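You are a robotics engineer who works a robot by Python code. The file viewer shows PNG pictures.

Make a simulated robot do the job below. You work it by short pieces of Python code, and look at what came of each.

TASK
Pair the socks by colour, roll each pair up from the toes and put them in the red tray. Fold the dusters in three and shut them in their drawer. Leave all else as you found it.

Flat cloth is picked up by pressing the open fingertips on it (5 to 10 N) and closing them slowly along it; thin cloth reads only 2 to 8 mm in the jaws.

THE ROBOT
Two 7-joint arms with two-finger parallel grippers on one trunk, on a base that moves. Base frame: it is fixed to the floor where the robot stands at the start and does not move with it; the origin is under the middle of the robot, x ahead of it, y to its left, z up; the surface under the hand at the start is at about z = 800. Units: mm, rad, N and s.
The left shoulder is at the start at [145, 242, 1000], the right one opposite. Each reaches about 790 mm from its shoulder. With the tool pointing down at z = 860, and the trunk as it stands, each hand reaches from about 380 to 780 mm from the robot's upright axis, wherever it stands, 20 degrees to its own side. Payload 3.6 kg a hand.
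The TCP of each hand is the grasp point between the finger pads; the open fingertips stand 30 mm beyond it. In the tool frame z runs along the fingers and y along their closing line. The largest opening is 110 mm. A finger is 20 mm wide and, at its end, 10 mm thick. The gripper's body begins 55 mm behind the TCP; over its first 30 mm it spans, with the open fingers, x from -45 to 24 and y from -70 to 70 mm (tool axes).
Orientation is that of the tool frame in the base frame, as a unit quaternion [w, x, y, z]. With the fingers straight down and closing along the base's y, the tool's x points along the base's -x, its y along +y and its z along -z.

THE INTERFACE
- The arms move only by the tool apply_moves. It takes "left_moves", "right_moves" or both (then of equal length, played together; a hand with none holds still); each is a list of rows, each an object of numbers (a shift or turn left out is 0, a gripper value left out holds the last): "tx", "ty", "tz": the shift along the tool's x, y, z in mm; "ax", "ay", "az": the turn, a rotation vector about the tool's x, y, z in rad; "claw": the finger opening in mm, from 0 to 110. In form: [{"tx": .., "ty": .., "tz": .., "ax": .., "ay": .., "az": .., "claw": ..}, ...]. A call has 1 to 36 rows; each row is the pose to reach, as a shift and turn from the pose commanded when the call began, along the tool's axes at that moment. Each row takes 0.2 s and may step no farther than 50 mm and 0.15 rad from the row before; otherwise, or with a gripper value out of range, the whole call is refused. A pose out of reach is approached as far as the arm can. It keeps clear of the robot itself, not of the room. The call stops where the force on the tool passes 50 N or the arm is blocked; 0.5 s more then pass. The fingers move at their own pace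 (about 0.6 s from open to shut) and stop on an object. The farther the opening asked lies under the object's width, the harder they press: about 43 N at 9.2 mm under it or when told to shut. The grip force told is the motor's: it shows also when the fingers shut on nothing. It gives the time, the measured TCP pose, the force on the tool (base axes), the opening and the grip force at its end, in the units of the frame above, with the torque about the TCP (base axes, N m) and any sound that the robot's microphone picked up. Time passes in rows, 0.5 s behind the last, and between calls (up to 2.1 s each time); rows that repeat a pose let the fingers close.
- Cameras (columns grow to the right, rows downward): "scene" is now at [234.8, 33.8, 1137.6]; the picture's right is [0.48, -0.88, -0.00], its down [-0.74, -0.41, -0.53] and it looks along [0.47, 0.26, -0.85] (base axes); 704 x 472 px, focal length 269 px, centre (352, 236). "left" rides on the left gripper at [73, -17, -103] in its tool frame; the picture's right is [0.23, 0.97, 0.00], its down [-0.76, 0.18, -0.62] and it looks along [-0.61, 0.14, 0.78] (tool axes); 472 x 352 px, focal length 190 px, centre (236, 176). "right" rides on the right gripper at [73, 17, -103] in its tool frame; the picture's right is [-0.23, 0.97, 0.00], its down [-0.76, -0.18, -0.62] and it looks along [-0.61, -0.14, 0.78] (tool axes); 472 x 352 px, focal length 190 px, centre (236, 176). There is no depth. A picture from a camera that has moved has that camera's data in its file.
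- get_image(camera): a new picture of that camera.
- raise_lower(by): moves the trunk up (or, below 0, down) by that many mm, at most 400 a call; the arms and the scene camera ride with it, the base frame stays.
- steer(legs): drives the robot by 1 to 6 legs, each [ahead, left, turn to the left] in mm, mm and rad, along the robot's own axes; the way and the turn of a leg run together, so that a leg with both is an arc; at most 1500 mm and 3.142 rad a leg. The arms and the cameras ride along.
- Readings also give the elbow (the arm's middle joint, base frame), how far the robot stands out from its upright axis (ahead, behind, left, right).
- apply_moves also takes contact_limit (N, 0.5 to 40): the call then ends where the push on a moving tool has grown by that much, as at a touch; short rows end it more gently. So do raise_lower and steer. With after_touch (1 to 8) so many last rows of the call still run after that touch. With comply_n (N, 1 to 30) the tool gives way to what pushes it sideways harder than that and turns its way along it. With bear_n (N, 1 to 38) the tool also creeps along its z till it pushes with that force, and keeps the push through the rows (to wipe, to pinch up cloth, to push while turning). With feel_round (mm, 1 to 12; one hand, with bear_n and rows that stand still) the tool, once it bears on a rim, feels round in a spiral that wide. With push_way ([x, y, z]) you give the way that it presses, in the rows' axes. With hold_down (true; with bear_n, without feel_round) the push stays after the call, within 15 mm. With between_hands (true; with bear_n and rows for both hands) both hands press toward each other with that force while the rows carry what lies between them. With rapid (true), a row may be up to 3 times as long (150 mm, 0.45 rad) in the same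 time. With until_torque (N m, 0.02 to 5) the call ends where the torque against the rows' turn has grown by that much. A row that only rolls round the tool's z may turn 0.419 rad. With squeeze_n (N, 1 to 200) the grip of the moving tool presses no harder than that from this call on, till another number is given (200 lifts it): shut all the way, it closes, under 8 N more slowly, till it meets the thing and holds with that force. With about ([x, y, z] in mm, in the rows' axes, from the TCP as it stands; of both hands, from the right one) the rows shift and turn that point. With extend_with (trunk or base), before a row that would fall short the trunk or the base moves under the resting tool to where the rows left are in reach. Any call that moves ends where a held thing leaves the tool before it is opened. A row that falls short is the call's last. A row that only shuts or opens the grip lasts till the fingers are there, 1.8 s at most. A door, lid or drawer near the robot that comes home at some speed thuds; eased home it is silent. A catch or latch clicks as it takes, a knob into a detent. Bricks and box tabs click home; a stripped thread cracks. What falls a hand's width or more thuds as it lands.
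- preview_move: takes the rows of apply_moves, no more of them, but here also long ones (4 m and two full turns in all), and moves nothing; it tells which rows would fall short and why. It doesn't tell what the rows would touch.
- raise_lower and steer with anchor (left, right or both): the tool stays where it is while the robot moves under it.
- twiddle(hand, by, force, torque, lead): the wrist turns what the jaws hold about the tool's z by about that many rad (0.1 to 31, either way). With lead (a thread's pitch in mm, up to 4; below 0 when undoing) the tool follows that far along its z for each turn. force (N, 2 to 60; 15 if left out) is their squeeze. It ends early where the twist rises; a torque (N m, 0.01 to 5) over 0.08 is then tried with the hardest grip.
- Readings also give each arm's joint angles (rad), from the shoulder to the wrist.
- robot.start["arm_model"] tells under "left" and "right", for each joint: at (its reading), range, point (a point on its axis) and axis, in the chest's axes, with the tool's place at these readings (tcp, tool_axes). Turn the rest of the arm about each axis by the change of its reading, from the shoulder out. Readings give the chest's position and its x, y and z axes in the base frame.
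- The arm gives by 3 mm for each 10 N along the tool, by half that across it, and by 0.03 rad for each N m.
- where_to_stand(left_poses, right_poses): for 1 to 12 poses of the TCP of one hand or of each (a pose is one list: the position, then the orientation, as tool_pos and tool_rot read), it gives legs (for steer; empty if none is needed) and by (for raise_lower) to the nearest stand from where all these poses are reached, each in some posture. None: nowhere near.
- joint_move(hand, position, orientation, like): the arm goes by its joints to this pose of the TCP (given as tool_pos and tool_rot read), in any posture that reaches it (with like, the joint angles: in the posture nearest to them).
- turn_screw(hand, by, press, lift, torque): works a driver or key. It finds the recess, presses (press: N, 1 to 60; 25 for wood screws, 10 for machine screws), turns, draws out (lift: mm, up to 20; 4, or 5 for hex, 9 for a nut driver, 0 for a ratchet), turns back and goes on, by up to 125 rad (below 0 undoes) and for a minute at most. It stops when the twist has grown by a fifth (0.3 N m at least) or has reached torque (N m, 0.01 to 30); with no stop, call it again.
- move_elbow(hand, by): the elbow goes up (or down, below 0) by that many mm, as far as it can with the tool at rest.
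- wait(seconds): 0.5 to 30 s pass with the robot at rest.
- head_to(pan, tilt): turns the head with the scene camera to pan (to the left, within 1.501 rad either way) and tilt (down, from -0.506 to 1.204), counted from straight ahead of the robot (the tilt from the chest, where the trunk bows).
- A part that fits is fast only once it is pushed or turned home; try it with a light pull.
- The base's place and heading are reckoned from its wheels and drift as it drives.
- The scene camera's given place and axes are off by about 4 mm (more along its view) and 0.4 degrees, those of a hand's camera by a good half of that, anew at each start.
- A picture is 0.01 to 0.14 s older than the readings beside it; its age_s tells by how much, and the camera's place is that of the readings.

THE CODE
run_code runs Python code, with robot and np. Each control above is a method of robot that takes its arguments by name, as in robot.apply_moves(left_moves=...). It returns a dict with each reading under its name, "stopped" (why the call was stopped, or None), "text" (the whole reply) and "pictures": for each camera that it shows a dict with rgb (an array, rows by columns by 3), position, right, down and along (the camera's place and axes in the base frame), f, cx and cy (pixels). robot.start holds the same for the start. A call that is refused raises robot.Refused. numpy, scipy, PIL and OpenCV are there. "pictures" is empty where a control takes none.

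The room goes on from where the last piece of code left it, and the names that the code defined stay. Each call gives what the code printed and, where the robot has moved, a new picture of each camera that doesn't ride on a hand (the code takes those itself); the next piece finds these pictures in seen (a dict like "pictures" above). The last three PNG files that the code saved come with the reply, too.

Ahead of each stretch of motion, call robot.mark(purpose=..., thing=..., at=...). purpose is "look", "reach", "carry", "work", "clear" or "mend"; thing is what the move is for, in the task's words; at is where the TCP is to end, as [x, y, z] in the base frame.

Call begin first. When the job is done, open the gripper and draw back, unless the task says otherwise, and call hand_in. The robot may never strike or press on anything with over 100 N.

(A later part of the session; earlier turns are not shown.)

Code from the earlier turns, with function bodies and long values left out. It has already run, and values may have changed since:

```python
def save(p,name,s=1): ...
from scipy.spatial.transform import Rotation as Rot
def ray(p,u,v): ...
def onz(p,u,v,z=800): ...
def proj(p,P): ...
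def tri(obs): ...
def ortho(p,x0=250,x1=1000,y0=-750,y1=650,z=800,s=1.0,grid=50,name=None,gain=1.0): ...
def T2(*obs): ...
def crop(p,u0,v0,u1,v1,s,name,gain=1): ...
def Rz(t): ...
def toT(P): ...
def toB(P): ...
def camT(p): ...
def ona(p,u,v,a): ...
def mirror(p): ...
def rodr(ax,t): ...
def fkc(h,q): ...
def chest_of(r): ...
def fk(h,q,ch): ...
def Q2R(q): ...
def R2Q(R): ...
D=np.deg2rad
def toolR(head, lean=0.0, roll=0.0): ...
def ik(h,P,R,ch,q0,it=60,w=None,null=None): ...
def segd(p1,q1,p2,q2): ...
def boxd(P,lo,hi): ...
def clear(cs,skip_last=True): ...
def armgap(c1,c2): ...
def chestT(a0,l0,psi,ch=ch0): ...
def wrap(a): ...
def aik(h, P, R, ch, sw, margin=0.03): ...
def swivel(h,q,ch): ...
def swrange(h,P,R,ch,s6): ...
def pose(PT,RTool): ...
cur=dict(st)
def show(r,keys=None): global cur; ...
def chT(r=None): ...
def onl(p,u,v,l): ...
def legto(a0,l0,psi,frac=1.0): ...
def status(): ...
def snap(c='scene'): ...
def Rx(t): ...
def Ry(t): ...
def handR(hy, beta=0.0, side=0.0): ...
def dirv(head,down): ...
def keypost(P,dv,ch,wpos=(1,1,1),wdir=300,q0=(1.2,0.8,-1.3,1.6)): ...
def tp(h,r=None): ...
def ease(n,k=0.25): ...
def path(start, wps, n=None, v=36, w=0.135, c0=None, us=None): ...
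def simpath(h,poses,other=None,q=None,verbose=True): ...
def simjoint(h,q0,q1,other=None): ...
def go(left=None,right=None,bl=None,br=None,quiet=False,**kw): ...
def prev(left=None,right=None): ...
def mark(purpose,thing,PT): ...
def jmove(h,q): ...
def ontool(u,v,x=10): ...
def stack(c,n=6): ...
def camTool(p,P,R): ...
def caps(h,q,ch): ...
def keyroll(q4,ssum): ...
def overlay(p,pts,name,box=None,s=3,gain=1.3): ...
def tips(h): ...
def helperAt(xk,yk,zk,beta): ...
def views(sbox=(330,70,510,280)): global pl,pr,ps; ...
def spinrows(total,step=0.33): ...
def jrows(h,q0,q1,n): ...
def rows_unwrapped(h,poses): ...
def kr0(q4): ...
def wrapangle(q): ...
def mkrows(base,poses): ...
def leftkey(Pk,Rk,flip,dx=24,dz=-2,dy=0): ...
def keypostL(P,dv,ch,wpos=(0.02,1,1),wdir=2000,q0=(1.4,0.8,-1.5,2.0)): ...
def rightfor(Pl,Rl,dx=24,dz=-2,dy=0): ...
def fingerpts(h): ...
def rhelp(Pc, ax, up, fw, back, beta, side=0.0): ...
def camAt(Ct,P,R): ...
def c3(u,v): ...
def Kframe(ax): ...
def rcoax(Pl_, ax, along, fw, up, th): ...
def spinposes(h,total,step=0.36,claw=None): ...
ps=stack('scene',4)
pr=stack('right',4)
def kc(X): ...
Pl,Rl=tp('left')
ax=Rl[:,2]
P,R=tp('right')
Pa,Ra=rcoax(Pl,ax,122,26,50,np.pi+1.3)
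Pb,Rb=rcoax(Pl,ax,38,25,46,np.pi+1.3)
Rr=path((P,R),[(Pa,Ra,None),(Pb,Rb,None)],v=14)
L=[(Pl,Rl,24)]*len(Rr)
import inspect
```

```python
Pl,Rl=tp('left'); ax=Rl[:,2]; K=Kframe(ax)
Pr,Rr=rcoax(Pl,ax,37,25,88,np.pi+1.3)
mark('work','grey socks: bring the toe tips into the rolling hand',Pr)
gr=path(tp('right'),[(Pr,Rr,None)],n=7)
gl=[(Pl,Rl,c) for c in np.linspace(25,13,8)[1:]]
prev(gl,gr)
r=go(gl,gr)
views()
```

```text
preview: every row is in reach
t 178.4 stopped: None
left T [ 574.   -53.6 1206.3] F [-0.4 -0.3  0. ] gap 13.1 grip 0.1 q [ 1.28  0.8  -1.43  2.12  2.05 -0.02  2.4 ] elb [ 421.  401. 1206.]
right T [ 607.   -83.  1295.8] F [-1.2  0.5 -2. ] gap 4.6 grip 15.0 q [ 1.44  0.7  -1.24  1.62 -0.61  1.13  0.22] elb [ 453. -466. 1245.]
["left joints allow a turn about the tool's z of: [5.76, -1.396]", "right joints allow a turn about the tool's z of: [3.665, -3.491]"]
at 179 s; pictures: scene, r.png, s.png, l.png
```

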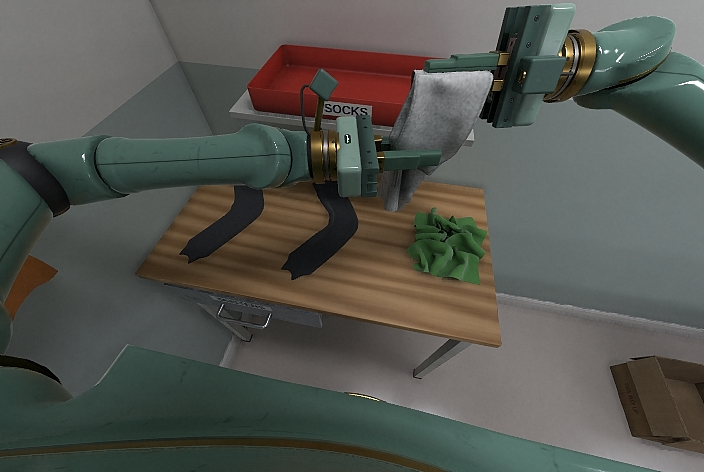

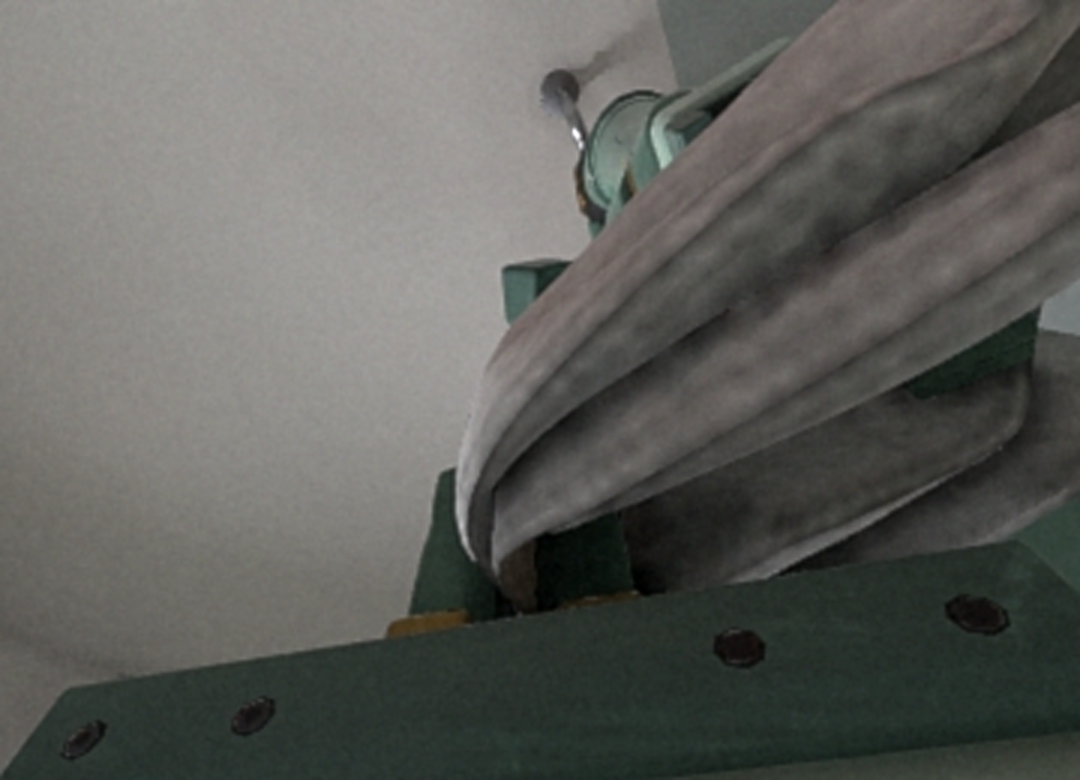

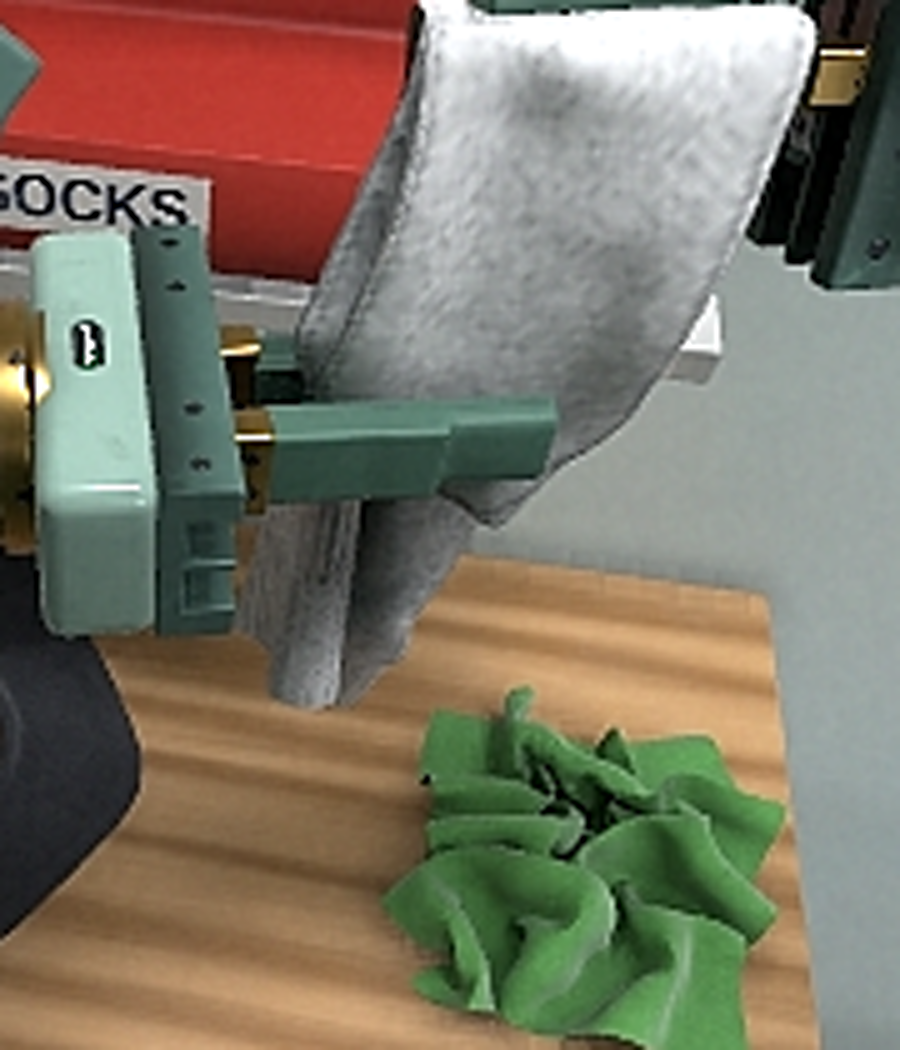

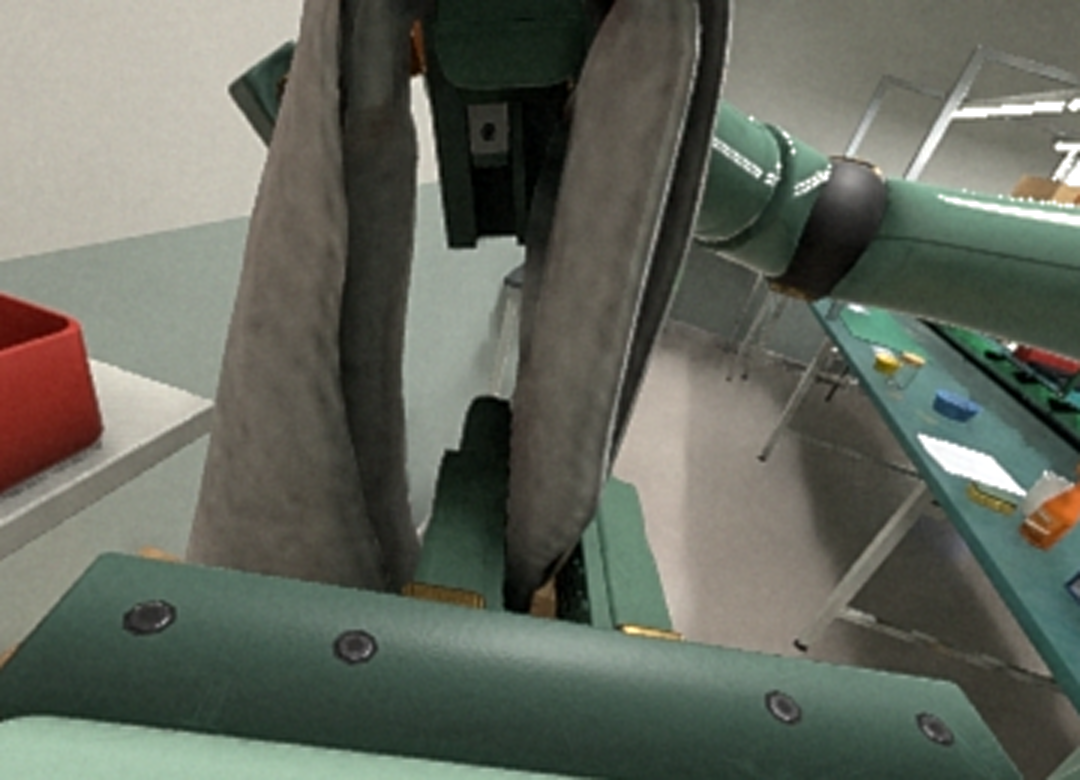

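```python
mark('reach','grey socks: toe tips',Pl)
r=robot.apply_moves(left_moves=[dict(claw=2)],squeeze_n=12); show(r)
views((330,40,520,250))
```

```text
t 184.0 stopped: None
left T [ 574.1  -54.2 1206.8] F [-0.1 -0.3  0.1] gap 4.5 grip 14.1 q [ 1.28  0.8  -1.44  2.12  2.05 -0.02  2.4 ] elb [ 422.  400. 1206.]
right T [ 607.   -83.  1295.6] F [-1.   0.3 -1.9] gap 4.6 grip 14.8 q [ 1.44  0.7  -1.24  1.62 -0.61  1.13  0.22] elb [ 452. -467. 1245.]
["left joints allow a turn about the tool's z of: [5.76, -1.396]"]
at 184 s; pictures: scene, r.png, s.png, l.png
```

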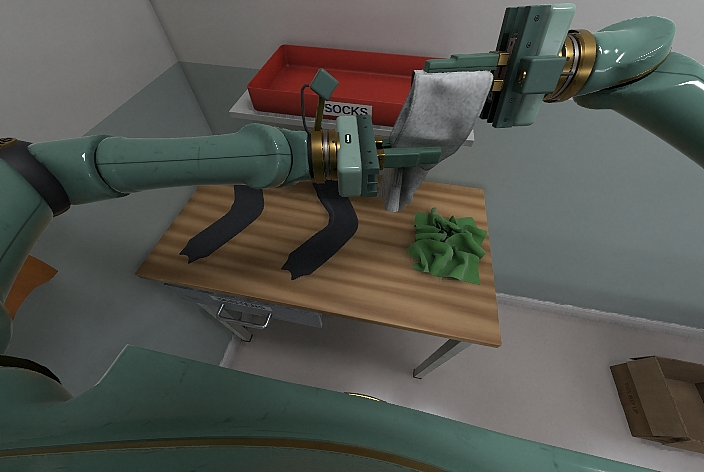

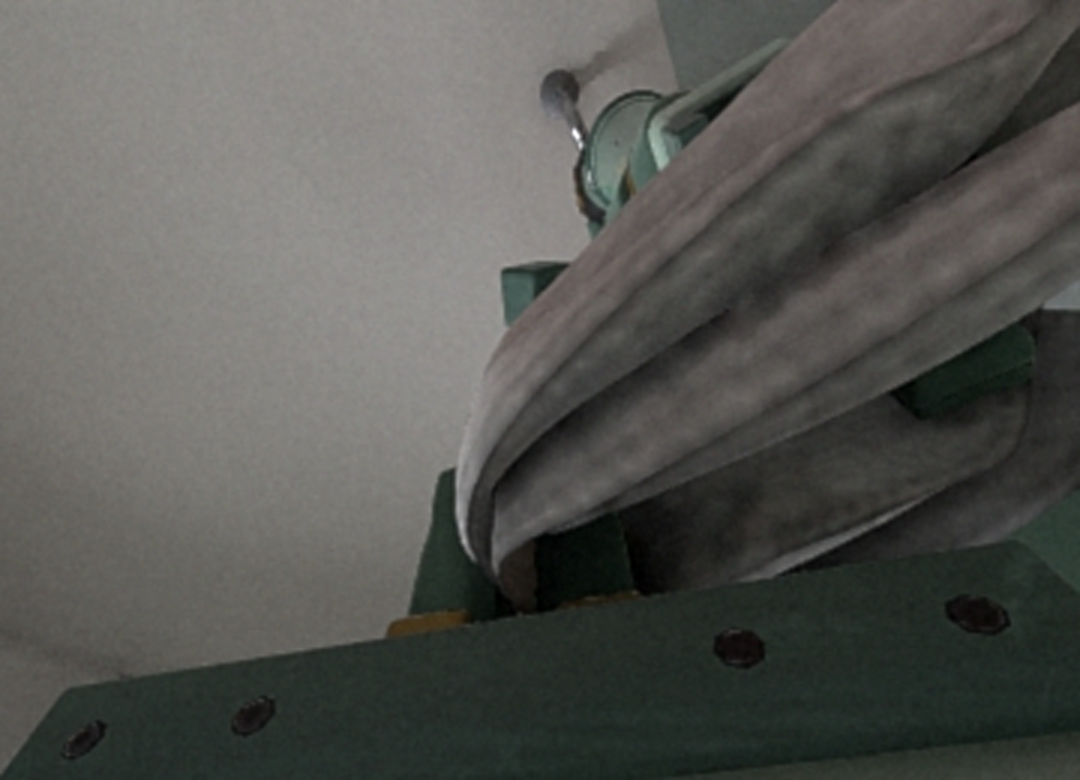

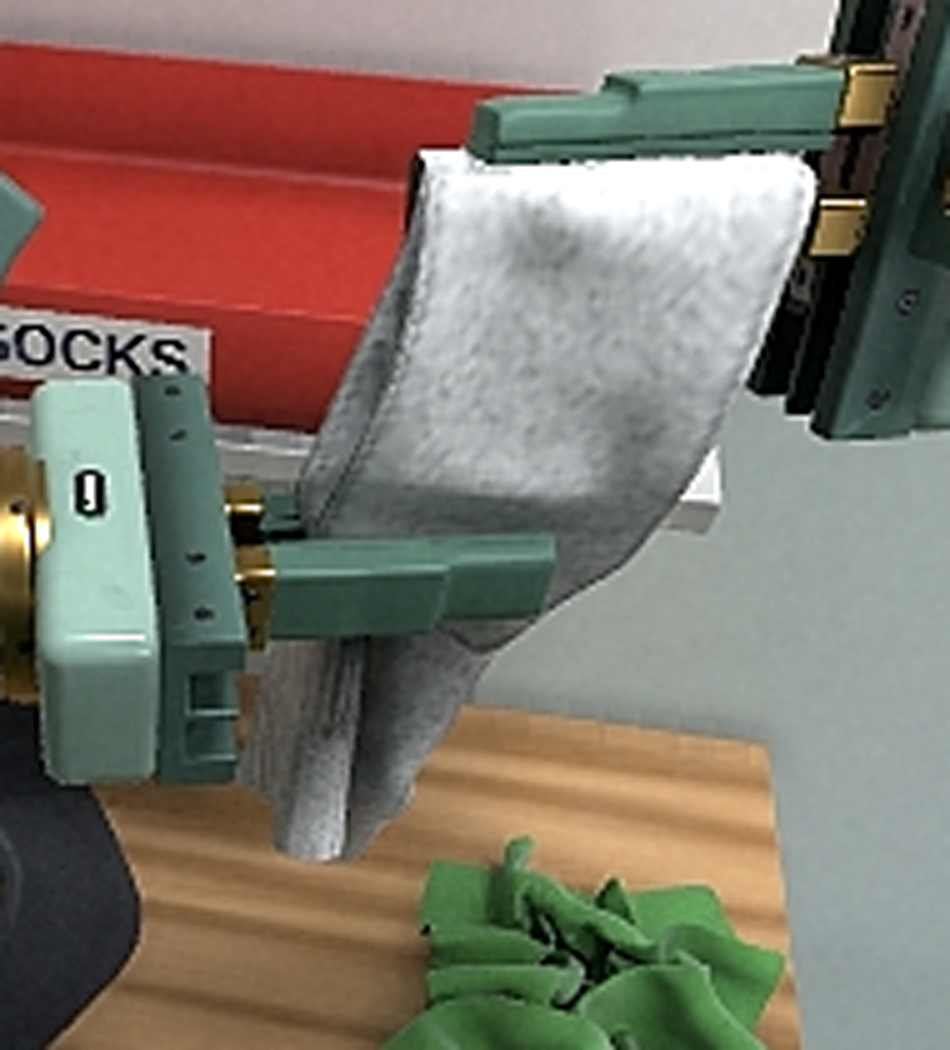

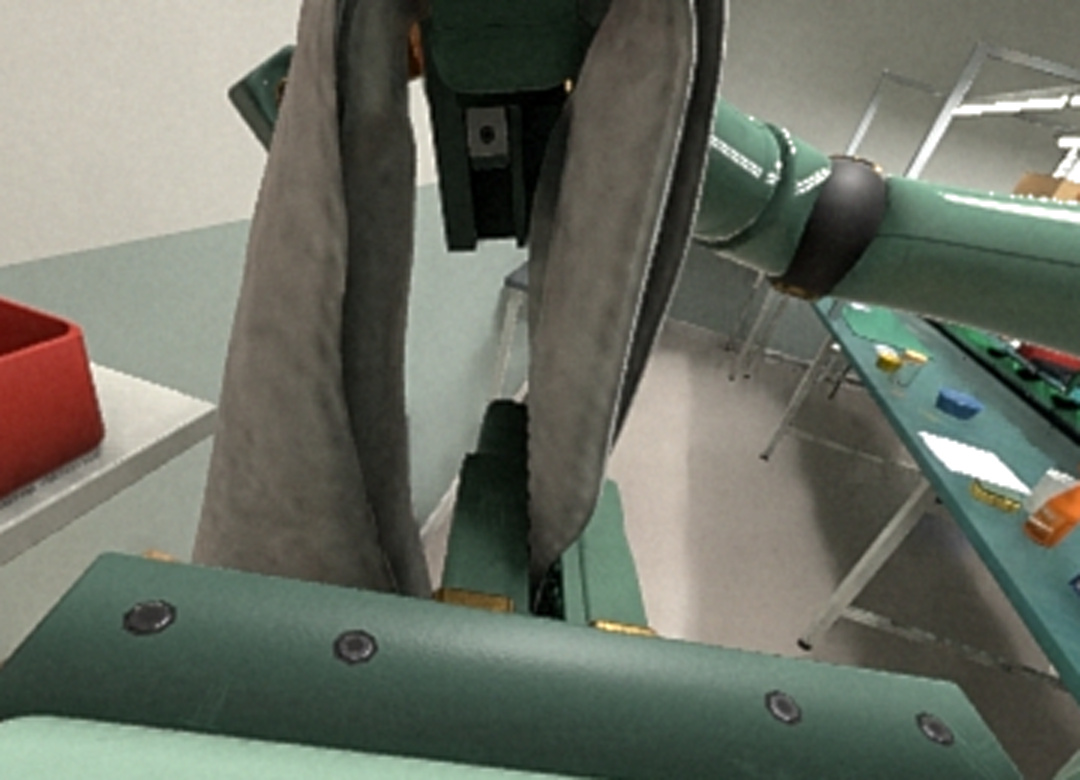

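```python
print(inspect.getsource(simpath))
Pl,Rl=tp('left'); ax=Rl[:,2]; K=Kframe(ax)
w1=rcoax(Pl,ax,38,42,58,np.pi+1.0)
w2=rcoax(Pl,ax,80,50,40,np.pi+0.8)
w3=rcoax(Pl,ax,150,45,35,np.pi+0.5)
w4=rhelp(Pl+ax*160,ax,10,0,0,15*D)
gr=path(tp('right'),[(*w1,16),(*w2,26),(*w3,34),(*w4,90)],c0=4.6)
print(len(gr)); 
for P,R,c in gr: print(kc(P),np.round(K.T@R[:,2],2),round(c))
prev(None,gr)
```

```text
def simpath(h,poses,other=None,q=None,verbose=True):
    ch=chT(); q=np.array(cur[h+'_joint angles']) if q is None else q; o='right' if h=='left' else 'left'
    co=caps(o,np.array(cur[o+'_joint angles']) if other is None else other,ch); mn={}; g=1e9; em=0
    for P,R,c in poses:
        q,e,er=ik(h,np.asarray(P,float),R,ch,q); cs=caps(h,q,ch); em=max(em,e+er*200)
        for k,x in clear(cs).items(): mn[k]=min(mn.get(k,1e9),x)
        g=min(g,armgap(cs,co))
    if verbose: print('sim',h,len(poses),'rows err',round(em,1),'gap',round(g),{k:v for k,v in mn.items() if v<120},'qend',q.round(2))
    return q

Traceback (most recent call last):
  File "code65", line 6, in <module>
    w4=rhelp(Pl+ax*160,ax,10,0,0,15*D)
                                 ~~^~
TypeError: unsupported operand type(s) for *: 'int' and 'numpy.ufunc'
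at 184 s; pictures: none, as the robot has not moved
```

```python
w4=rhelp(Pl+ax*160,ax,10,0,0,D(15))
gr=path(tp('right'),[(*w1,16),(*w2,26),(*w3,34),(*w4,90)],c0=4.6)
print(len(gr)); 
for P,R,c in gr: print(kc(P),np.round(K.T@R[:,2],2),round(c))
simpath('right',gr)
prev(None,gr)
```

```text
23
[36.7 25.9 85. ] [-1. -0.  0.] 6
[36.1 28.5 79.4] [-1. -0.  0.] 8
[36.1 32.8 71.8] [-1. -0.  0.] 11
[37.3 38.9 62.3] [-1. -0.  0.] 14
[47.5 46.4 50.3] [-1. -0. -0.] 20
[79.7 50.  40. ] [-1. -0.  0.] 26
[114.6  48.6  37.4] [-1. -0. -0.] 29
[145.4  45.7  35.7] [-1.  0. -0.] 33
[152.3  44.4  33.9] [-1.    0.03 -0.07] 37
[155.6  43.4  32. ] [-0.98  0.07 -0.19] 41
[158.5  42.4  30.1] [-0.95  0.11 -0.3 ] 46
[160.9  41.1  28.2] [-0.9   0.15 -0.41] 50
[162.9  39.5  26.2] [-0.84  0.18 -0.51] 55
[164.3  37.5  24.3] [-0.76  0.21 -0.61] 59
[165.3  34.8  22.3] [-0.68  0.24 -0.7 ] 63
[165.7  31.5  20.3] [-0.58  0.26 -0.77] 68
[165.6  27.3  18.3] [-0.47  0.27 -0.84] 72
[165.   22.2  16.2] [-0.36  0.28 -0.89] 77
[163.9  16.3  14.3] [-0.25  0.28 -0.93] 81
[162.7  10.8  12.7] [-0.16  0.27 -0.95] 84
[161.5   6.   11.4] [-0.08  0.27 -0.96] 87
[160.6   2.3  10.5] [-0.03  0.26 -0.96] 89
[160.   0.  10.] [ 0.    0.26 -0.97] 90
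sim right 23 rows err 0.0 gap 41 {'shelf': 54, 'tray': 61} qend [ 2.35  0.65 -2.08  1.92 -1.68  1.42  2.04]
preview: every row is in reach
at 184 s; pictures: scene
```

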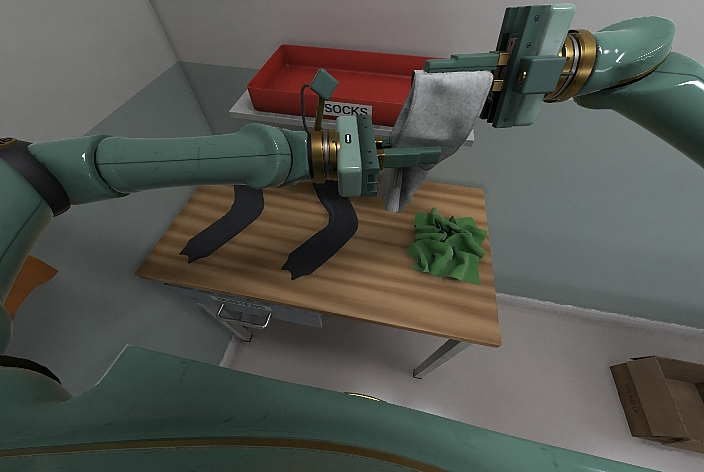

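```python
mark('clear','grey socks',w4[0])
r=go(None,gr)
views((300,60,520,300))
```

```text
t 189.0 stopped: None
left T [ 574.   -54.  1206.7] F [-0.6 -0.5 -0.5] gap 4.5 grip 14.3 q [ 1.28  0.8  -1.44  2.12  2.05 -0.02  2.4 ] elb [ 422.  400. 1206.]
right T [ 614.8 -208.8 1219.2] F [-0.1  0.3 -0.1] gap 90.2 grip 0.1 q [ 2.34  0.66 -2.06  1.93 -1.7   1.44  2.04] elb [ 408. -459. 1443.]
["right joints allow a turn about the tool's z of: [1.047, -5.061]"]
at 191 s; pictures: scene, r.png, s.png, l.png
```

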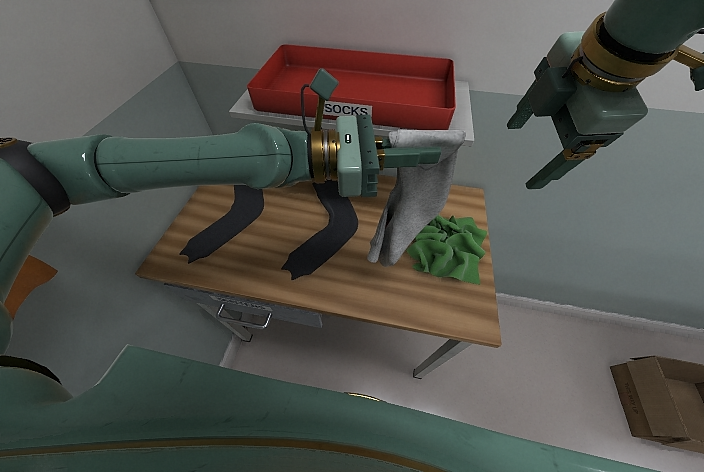

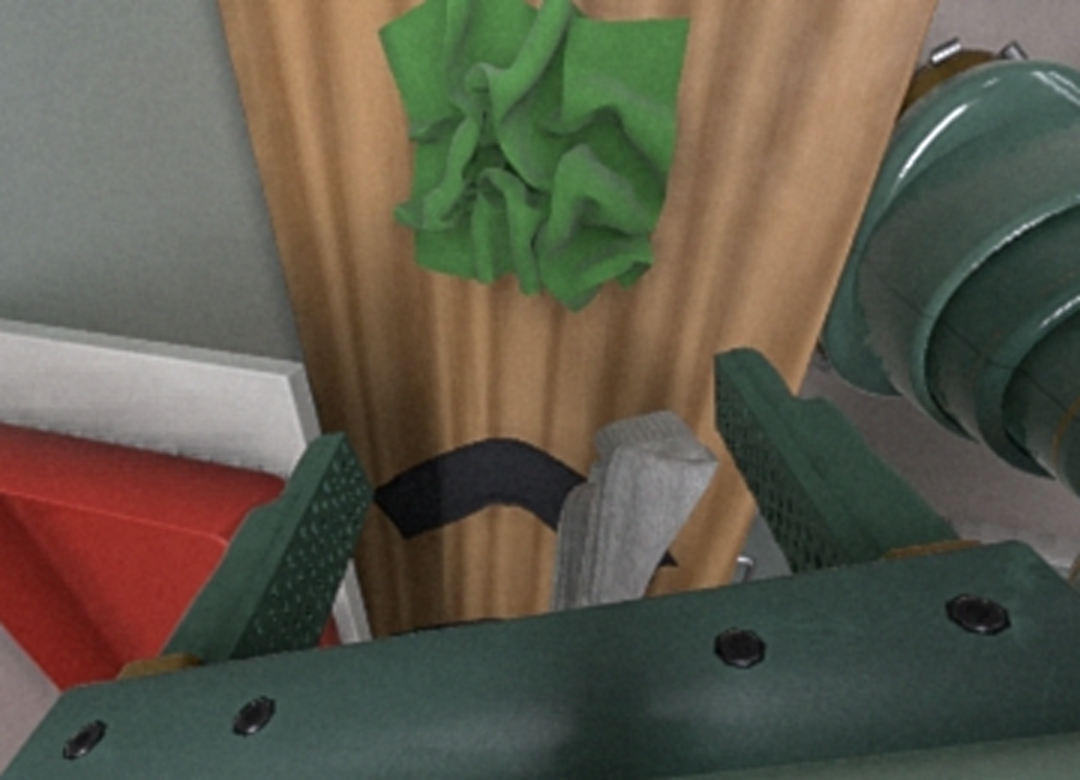

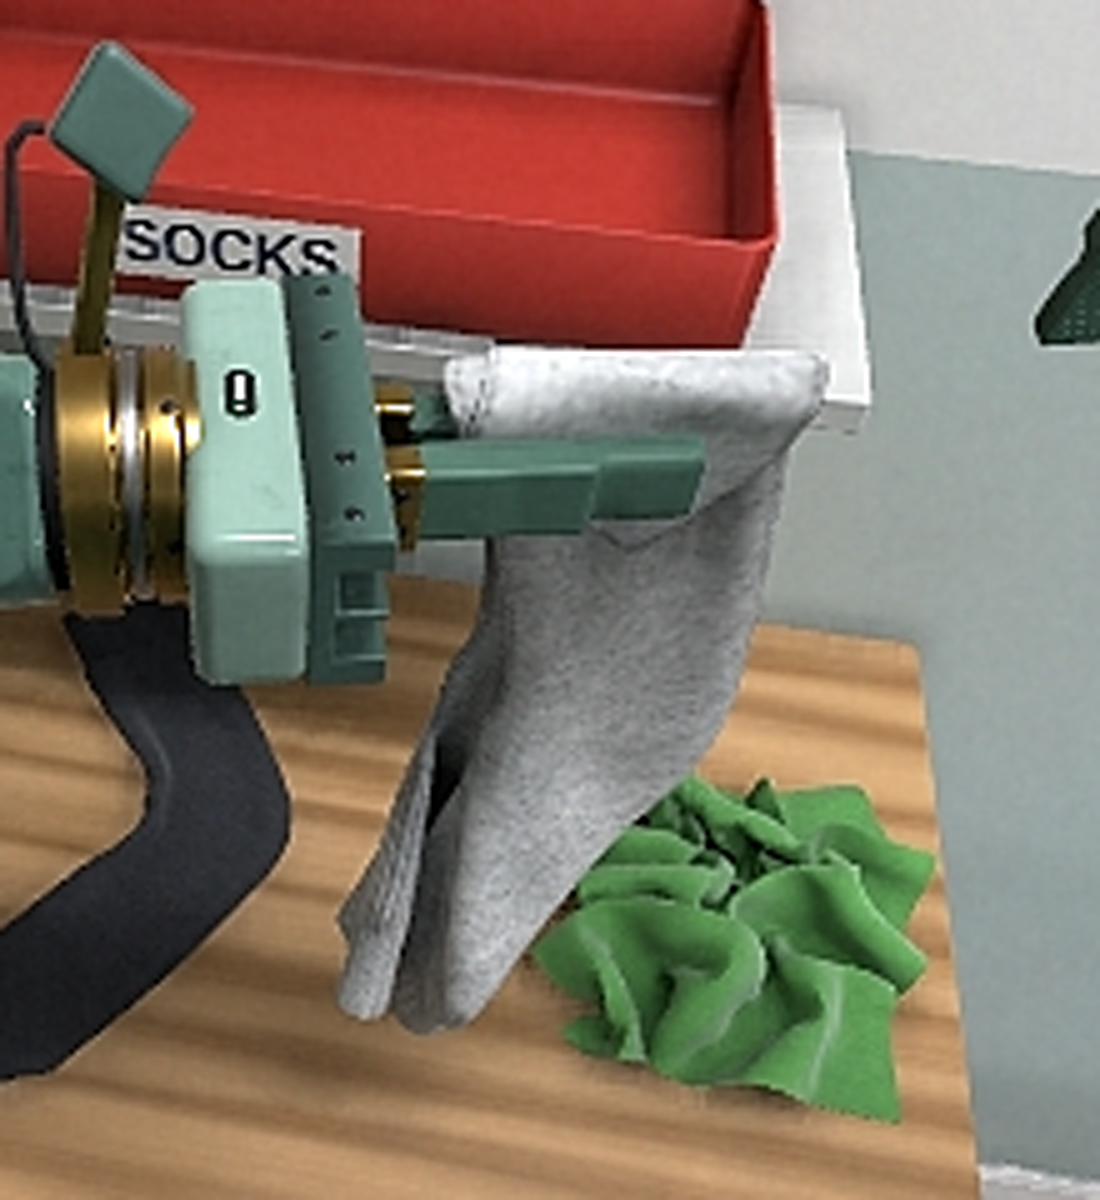

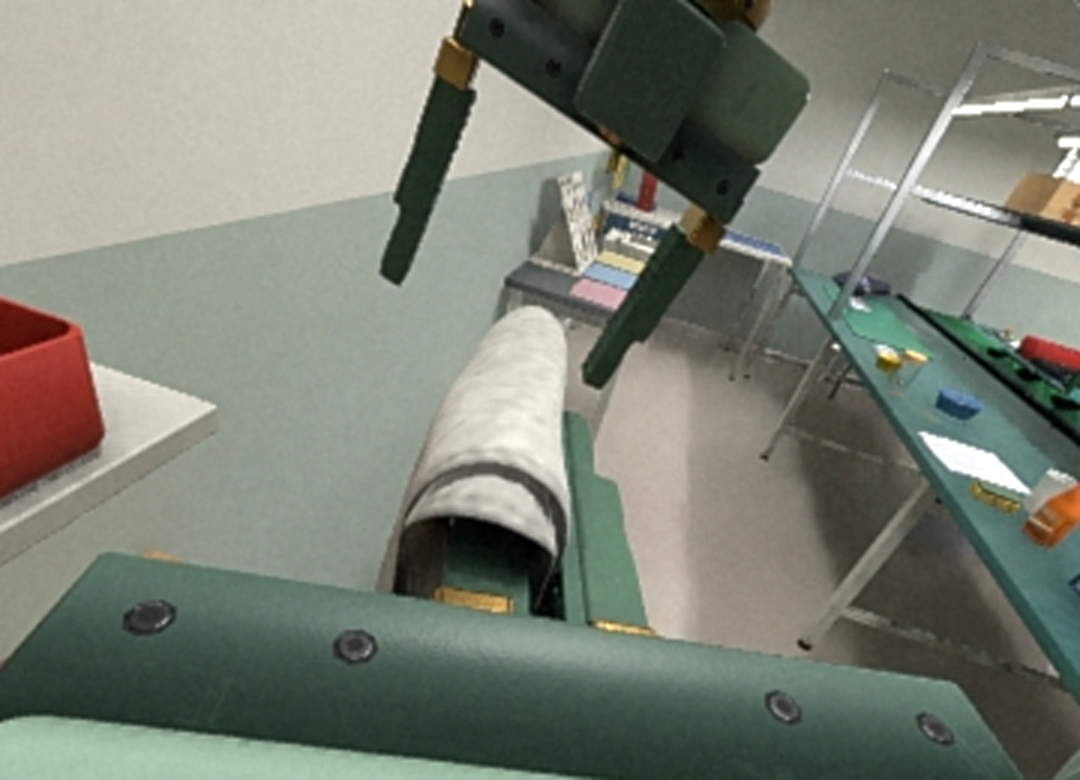

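```python
mark('work','grey socks: roll up from the toes',Pl)
sp=spinposes('left',4.5)
print(len(sp)); prev(sp)
r=go(sp)
wrapL=np.pi+4.5
views((300,60,520,300))
```

```text
17
preview: every row is in reach
t 195.3 stopped: None
left T [ 576.   -53.6 1208.6] F [-0.8 -0.2  0.3] gap 4.5 grip 14.5 q [ 1.27  0.8  -1.43  2.12 -0.11  0.    0.06] elb [ 421.  400. 1205.]
right T [ 614.5 -208.9 1219. ] F [ 0.   0.2 -0.4] gap 90.2 grip 0.0 q [ 2.34  0.66 -2.06  1.93 -1.71  1.44  2.04] elb [ 408. -459. 1443.]
["left joints allow a turn about the tool's z of: [5.76, -5.934]"]
at 197 s; pictures: scene, r.png, s.png, l.png
```

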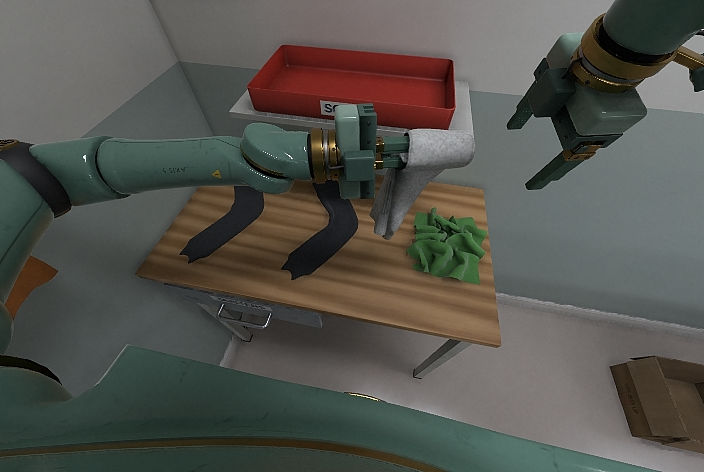

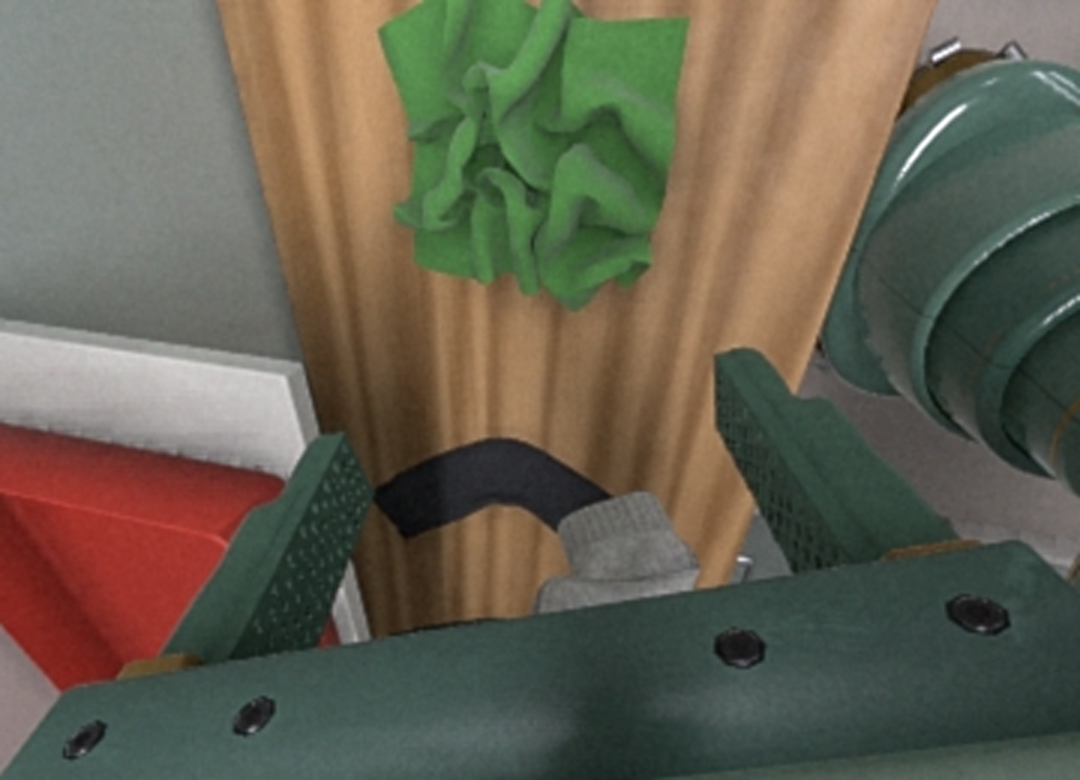

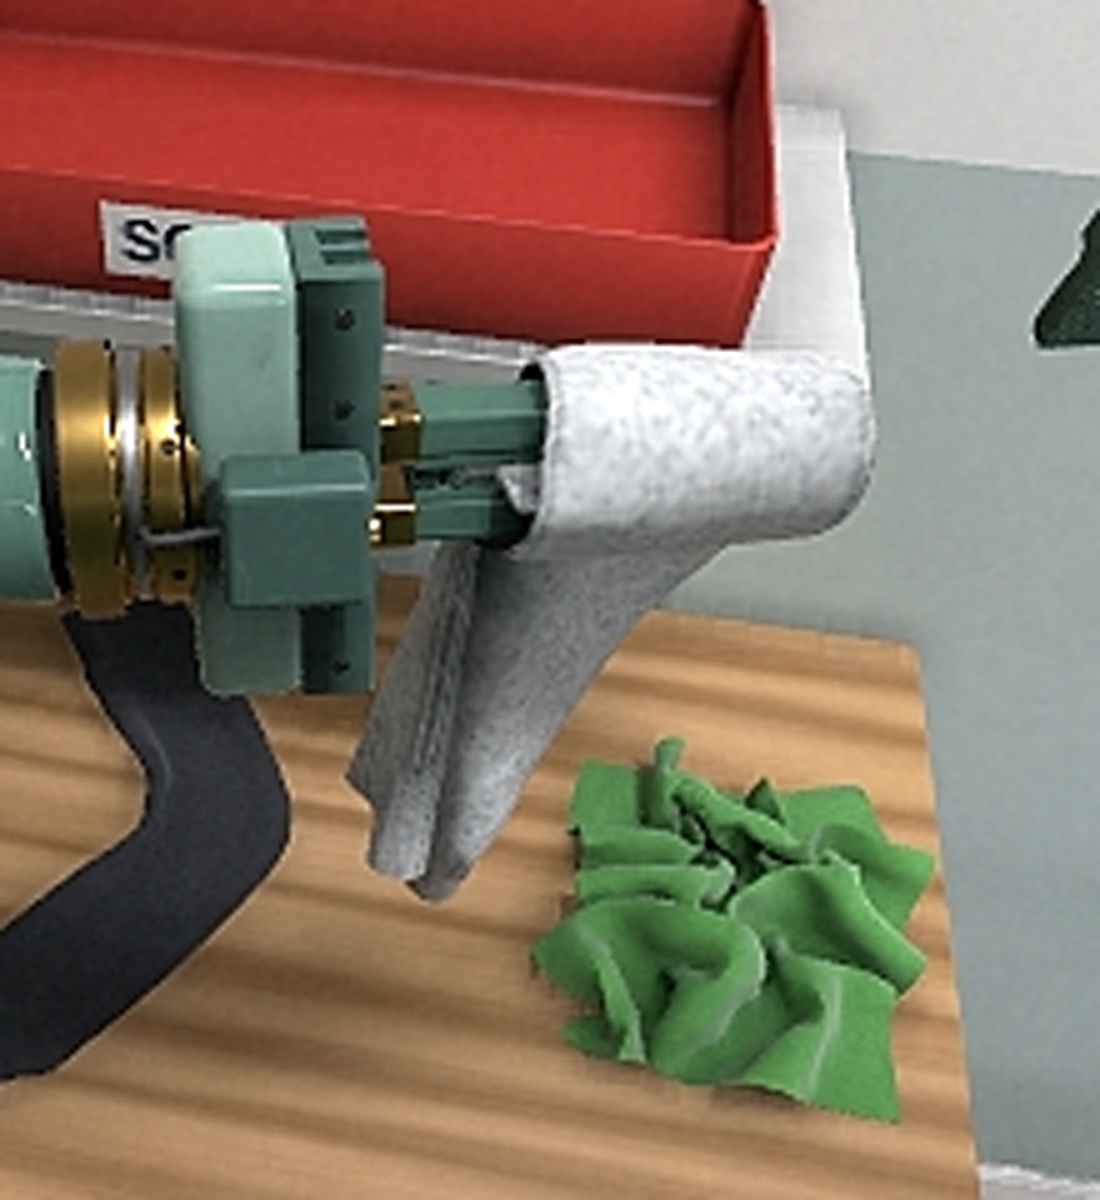

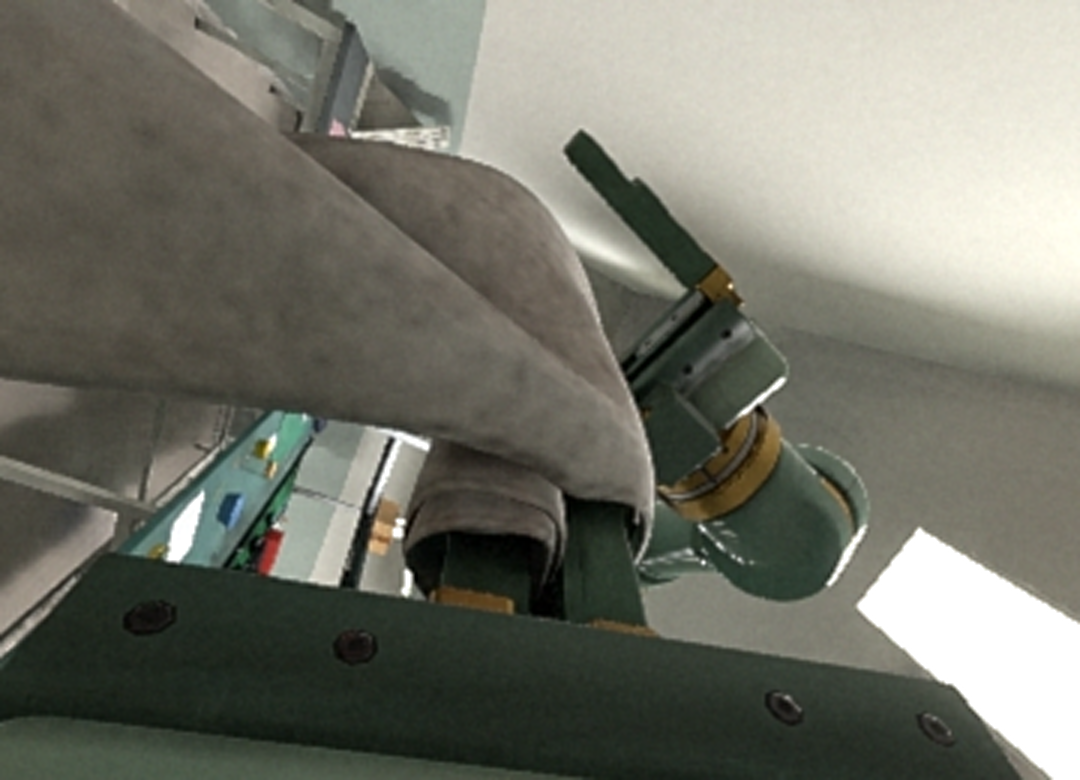

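```python
Pl,Rl=tp('left'); ax=Rl[:,2]; K=Kframe(ax)
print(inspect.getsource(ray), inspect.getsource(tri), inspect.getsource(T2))
def onfw(p,u,v,fw):
    c=camT(p); o=c['position']; d=ray(c,u,v)
    if isinstance(d,tuple): o,d=d
    t=(fw-K[:,1]@(o-Pl))/(K[:,1]@d); return kc(o+t*d)
for nm,(u,v) in dict(cuff1=(435,900),cuff2=(390,875),cuff3=(348,778),inner=(545,440),outer=(875,430),tip=(375,440)).items():
    print(nm,[onfw(ps,300+u/5,60+v/5,f) for f in (-20,0,20,40)])
print(T2(ps,(300+435/5,60+900/5),pr,(60+640/3,495/3)) if False else '')
```

```text
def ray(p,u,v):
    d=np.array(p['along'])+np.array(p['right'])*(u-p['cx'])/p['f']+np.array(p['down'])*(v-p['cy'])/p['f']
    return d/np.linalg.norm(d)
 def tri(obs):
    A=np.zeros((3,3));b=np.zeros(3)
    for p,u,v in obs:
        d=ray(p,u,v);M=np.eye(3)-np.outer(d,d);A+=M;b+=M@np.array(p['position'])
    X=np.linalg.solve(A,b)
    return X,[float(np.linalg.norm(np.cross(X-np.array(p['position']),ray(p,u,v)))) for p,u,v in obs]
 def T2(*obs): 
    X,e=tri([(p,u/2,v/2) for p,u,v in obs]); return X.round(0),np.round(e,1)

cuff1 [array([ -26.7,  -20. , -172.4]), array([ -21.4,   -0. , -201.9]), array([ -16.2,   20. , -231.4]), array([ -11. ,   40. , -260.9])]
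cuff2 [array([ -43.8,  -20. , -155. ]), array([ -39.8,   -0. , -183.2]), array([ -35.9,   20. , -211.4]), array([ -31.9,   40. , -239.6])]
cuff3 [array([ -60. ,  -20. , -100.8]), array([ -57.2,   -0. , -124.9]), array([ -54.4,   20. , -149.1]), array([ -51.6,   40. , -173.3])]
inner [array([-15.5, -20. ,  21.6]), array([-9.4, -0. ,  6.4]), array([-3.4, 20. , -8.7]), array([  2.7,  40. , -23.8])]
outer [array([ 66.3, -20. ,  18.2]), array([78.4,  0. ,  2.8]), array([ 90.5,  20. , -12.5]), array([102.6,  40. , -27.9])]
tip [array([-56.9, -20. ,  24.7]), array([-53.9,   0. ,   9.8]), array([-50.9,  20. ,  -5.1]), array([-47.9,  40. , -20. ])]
at 197 s; pictures: none, as the robot has not moved
```

```python
ch=chT(); q0=np.array(cur['left_joint angles'])
x=keypostL(np.array([574,-54,1150.]),dirv(D(-75),D(18)),ch,q0=q0[:4])
q1=np.r_[x,q0[4],0,q0[6]]
p,R,_,_=fk('left',q1,ch); print(q1.round(2),p.round(),R[:,2].round(3),np.rad2deg(swivel('left',q1,ch)),clear(caps('left',q1,ch)))
jr=jrows('left',q0,q1,6)
for P,R,c in jr: print(P.round(),R[:,2].round(2),Rot.from_matrix(Rl.T@R).as_rotvec().round(2))
prev(jr)
```

```text
[ 1.74  0.7  -1.95  2.01 -0.11  0.    0.06] [ 599.  -54. 1150.] [ 0.246 -0.919 -0.309] 14.045539580271628 {'shelf': 88, 'tray': 104, 'brL': 275, 'brR': 250, 'wallL': 161, 'wallB': 324, 'table': 297, 'towel': 88}
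[ 576.  -59. 1201.] [ 0.25 -0.97 -0.02] [ 0.04 -0.01  0.02]
[ 578.  -64. 1190.] [ 0.24 -0.97 -0.07] [ 0.1  -0.01  0.06]
[ 581.  -65. 1179.] [ 0.23 -0.96 -0.14] [ 0.17 -0.    0.09]
[ 586.  -64. 1168.] [ 0.23 -0.95 -0.2 ] [0.23 0.   0.13]
[ 593.  -60. 1157.] [ 0.24 -0.94 -0.26] [0.29 0.02 0.18]
[ 599.  -54. 1150.] [ 0.25 -0.92 -0.31] [0.34 0.03 0.21]
preview: every row is in reach
at 199 s; pictures: scene
```

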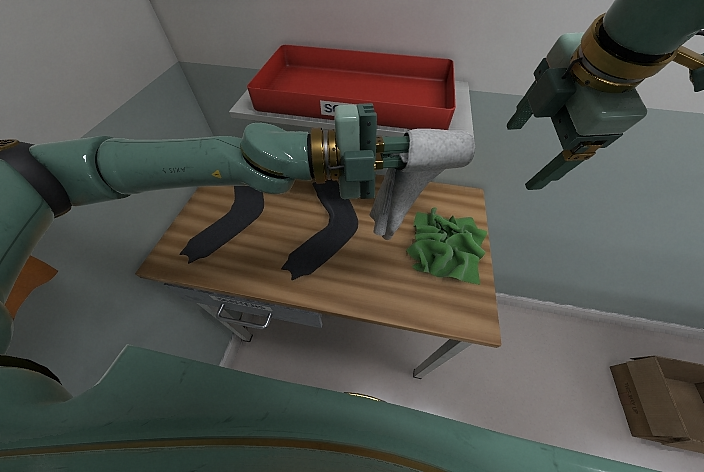

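```python
mark('work','grey socks: roll up from the toes',jr[-1][0])
r=go(jr,quiet=True)
sp=spinposes('left',3.0)
r=go(sp); wrapL+=3.2
views((300,60,520,300))
```

```text
t 201.2 stopped: None
left T [ 599.6  -53.1 1149.7] F [-0.4  0.3  0. ] gap 4.5 grip 14.6 q [ 1.74  0.7  -1.95  2.02 -0.11 -0.    0.06] elb [ 453.  377. 1301.]
right T [ 614.6 -208.9 1219. ] F [ 0.   0.2 -0.4] gap 90.2 grip 0.1 q [ 2.34  0.66 -2.06  1.93 -1.71  1.44  2.04] elb [ 408. -459. 1443.]
["left joints allow a turn about the tool's z of: [5.76, -5.934]"]
t 204.2 stopped: None
left T [ 598.6  -53.6 1149.4] F [-0.2 -0.1  0.2] gap 4.5 grip 13.9 q [ 1.66  0.72 -1.84  2.02 -1.65  0.08 -1.48] elb [ 450.  381. 1282.]
right T [ 614.5 -208.9 1219.1] F [-0.4  0.4  0. ] gap 90.2 grip 0.1 q [ 2.34  0.67 -2.06  1.93 -1.7   1.44  2.04] elb [ 408. -459. 1443.]
["left joints allow a turn about the tool's z of: [2.793, -6.283]"]
at 205 s; pictures: scene, r.png, s.png, l.png
```

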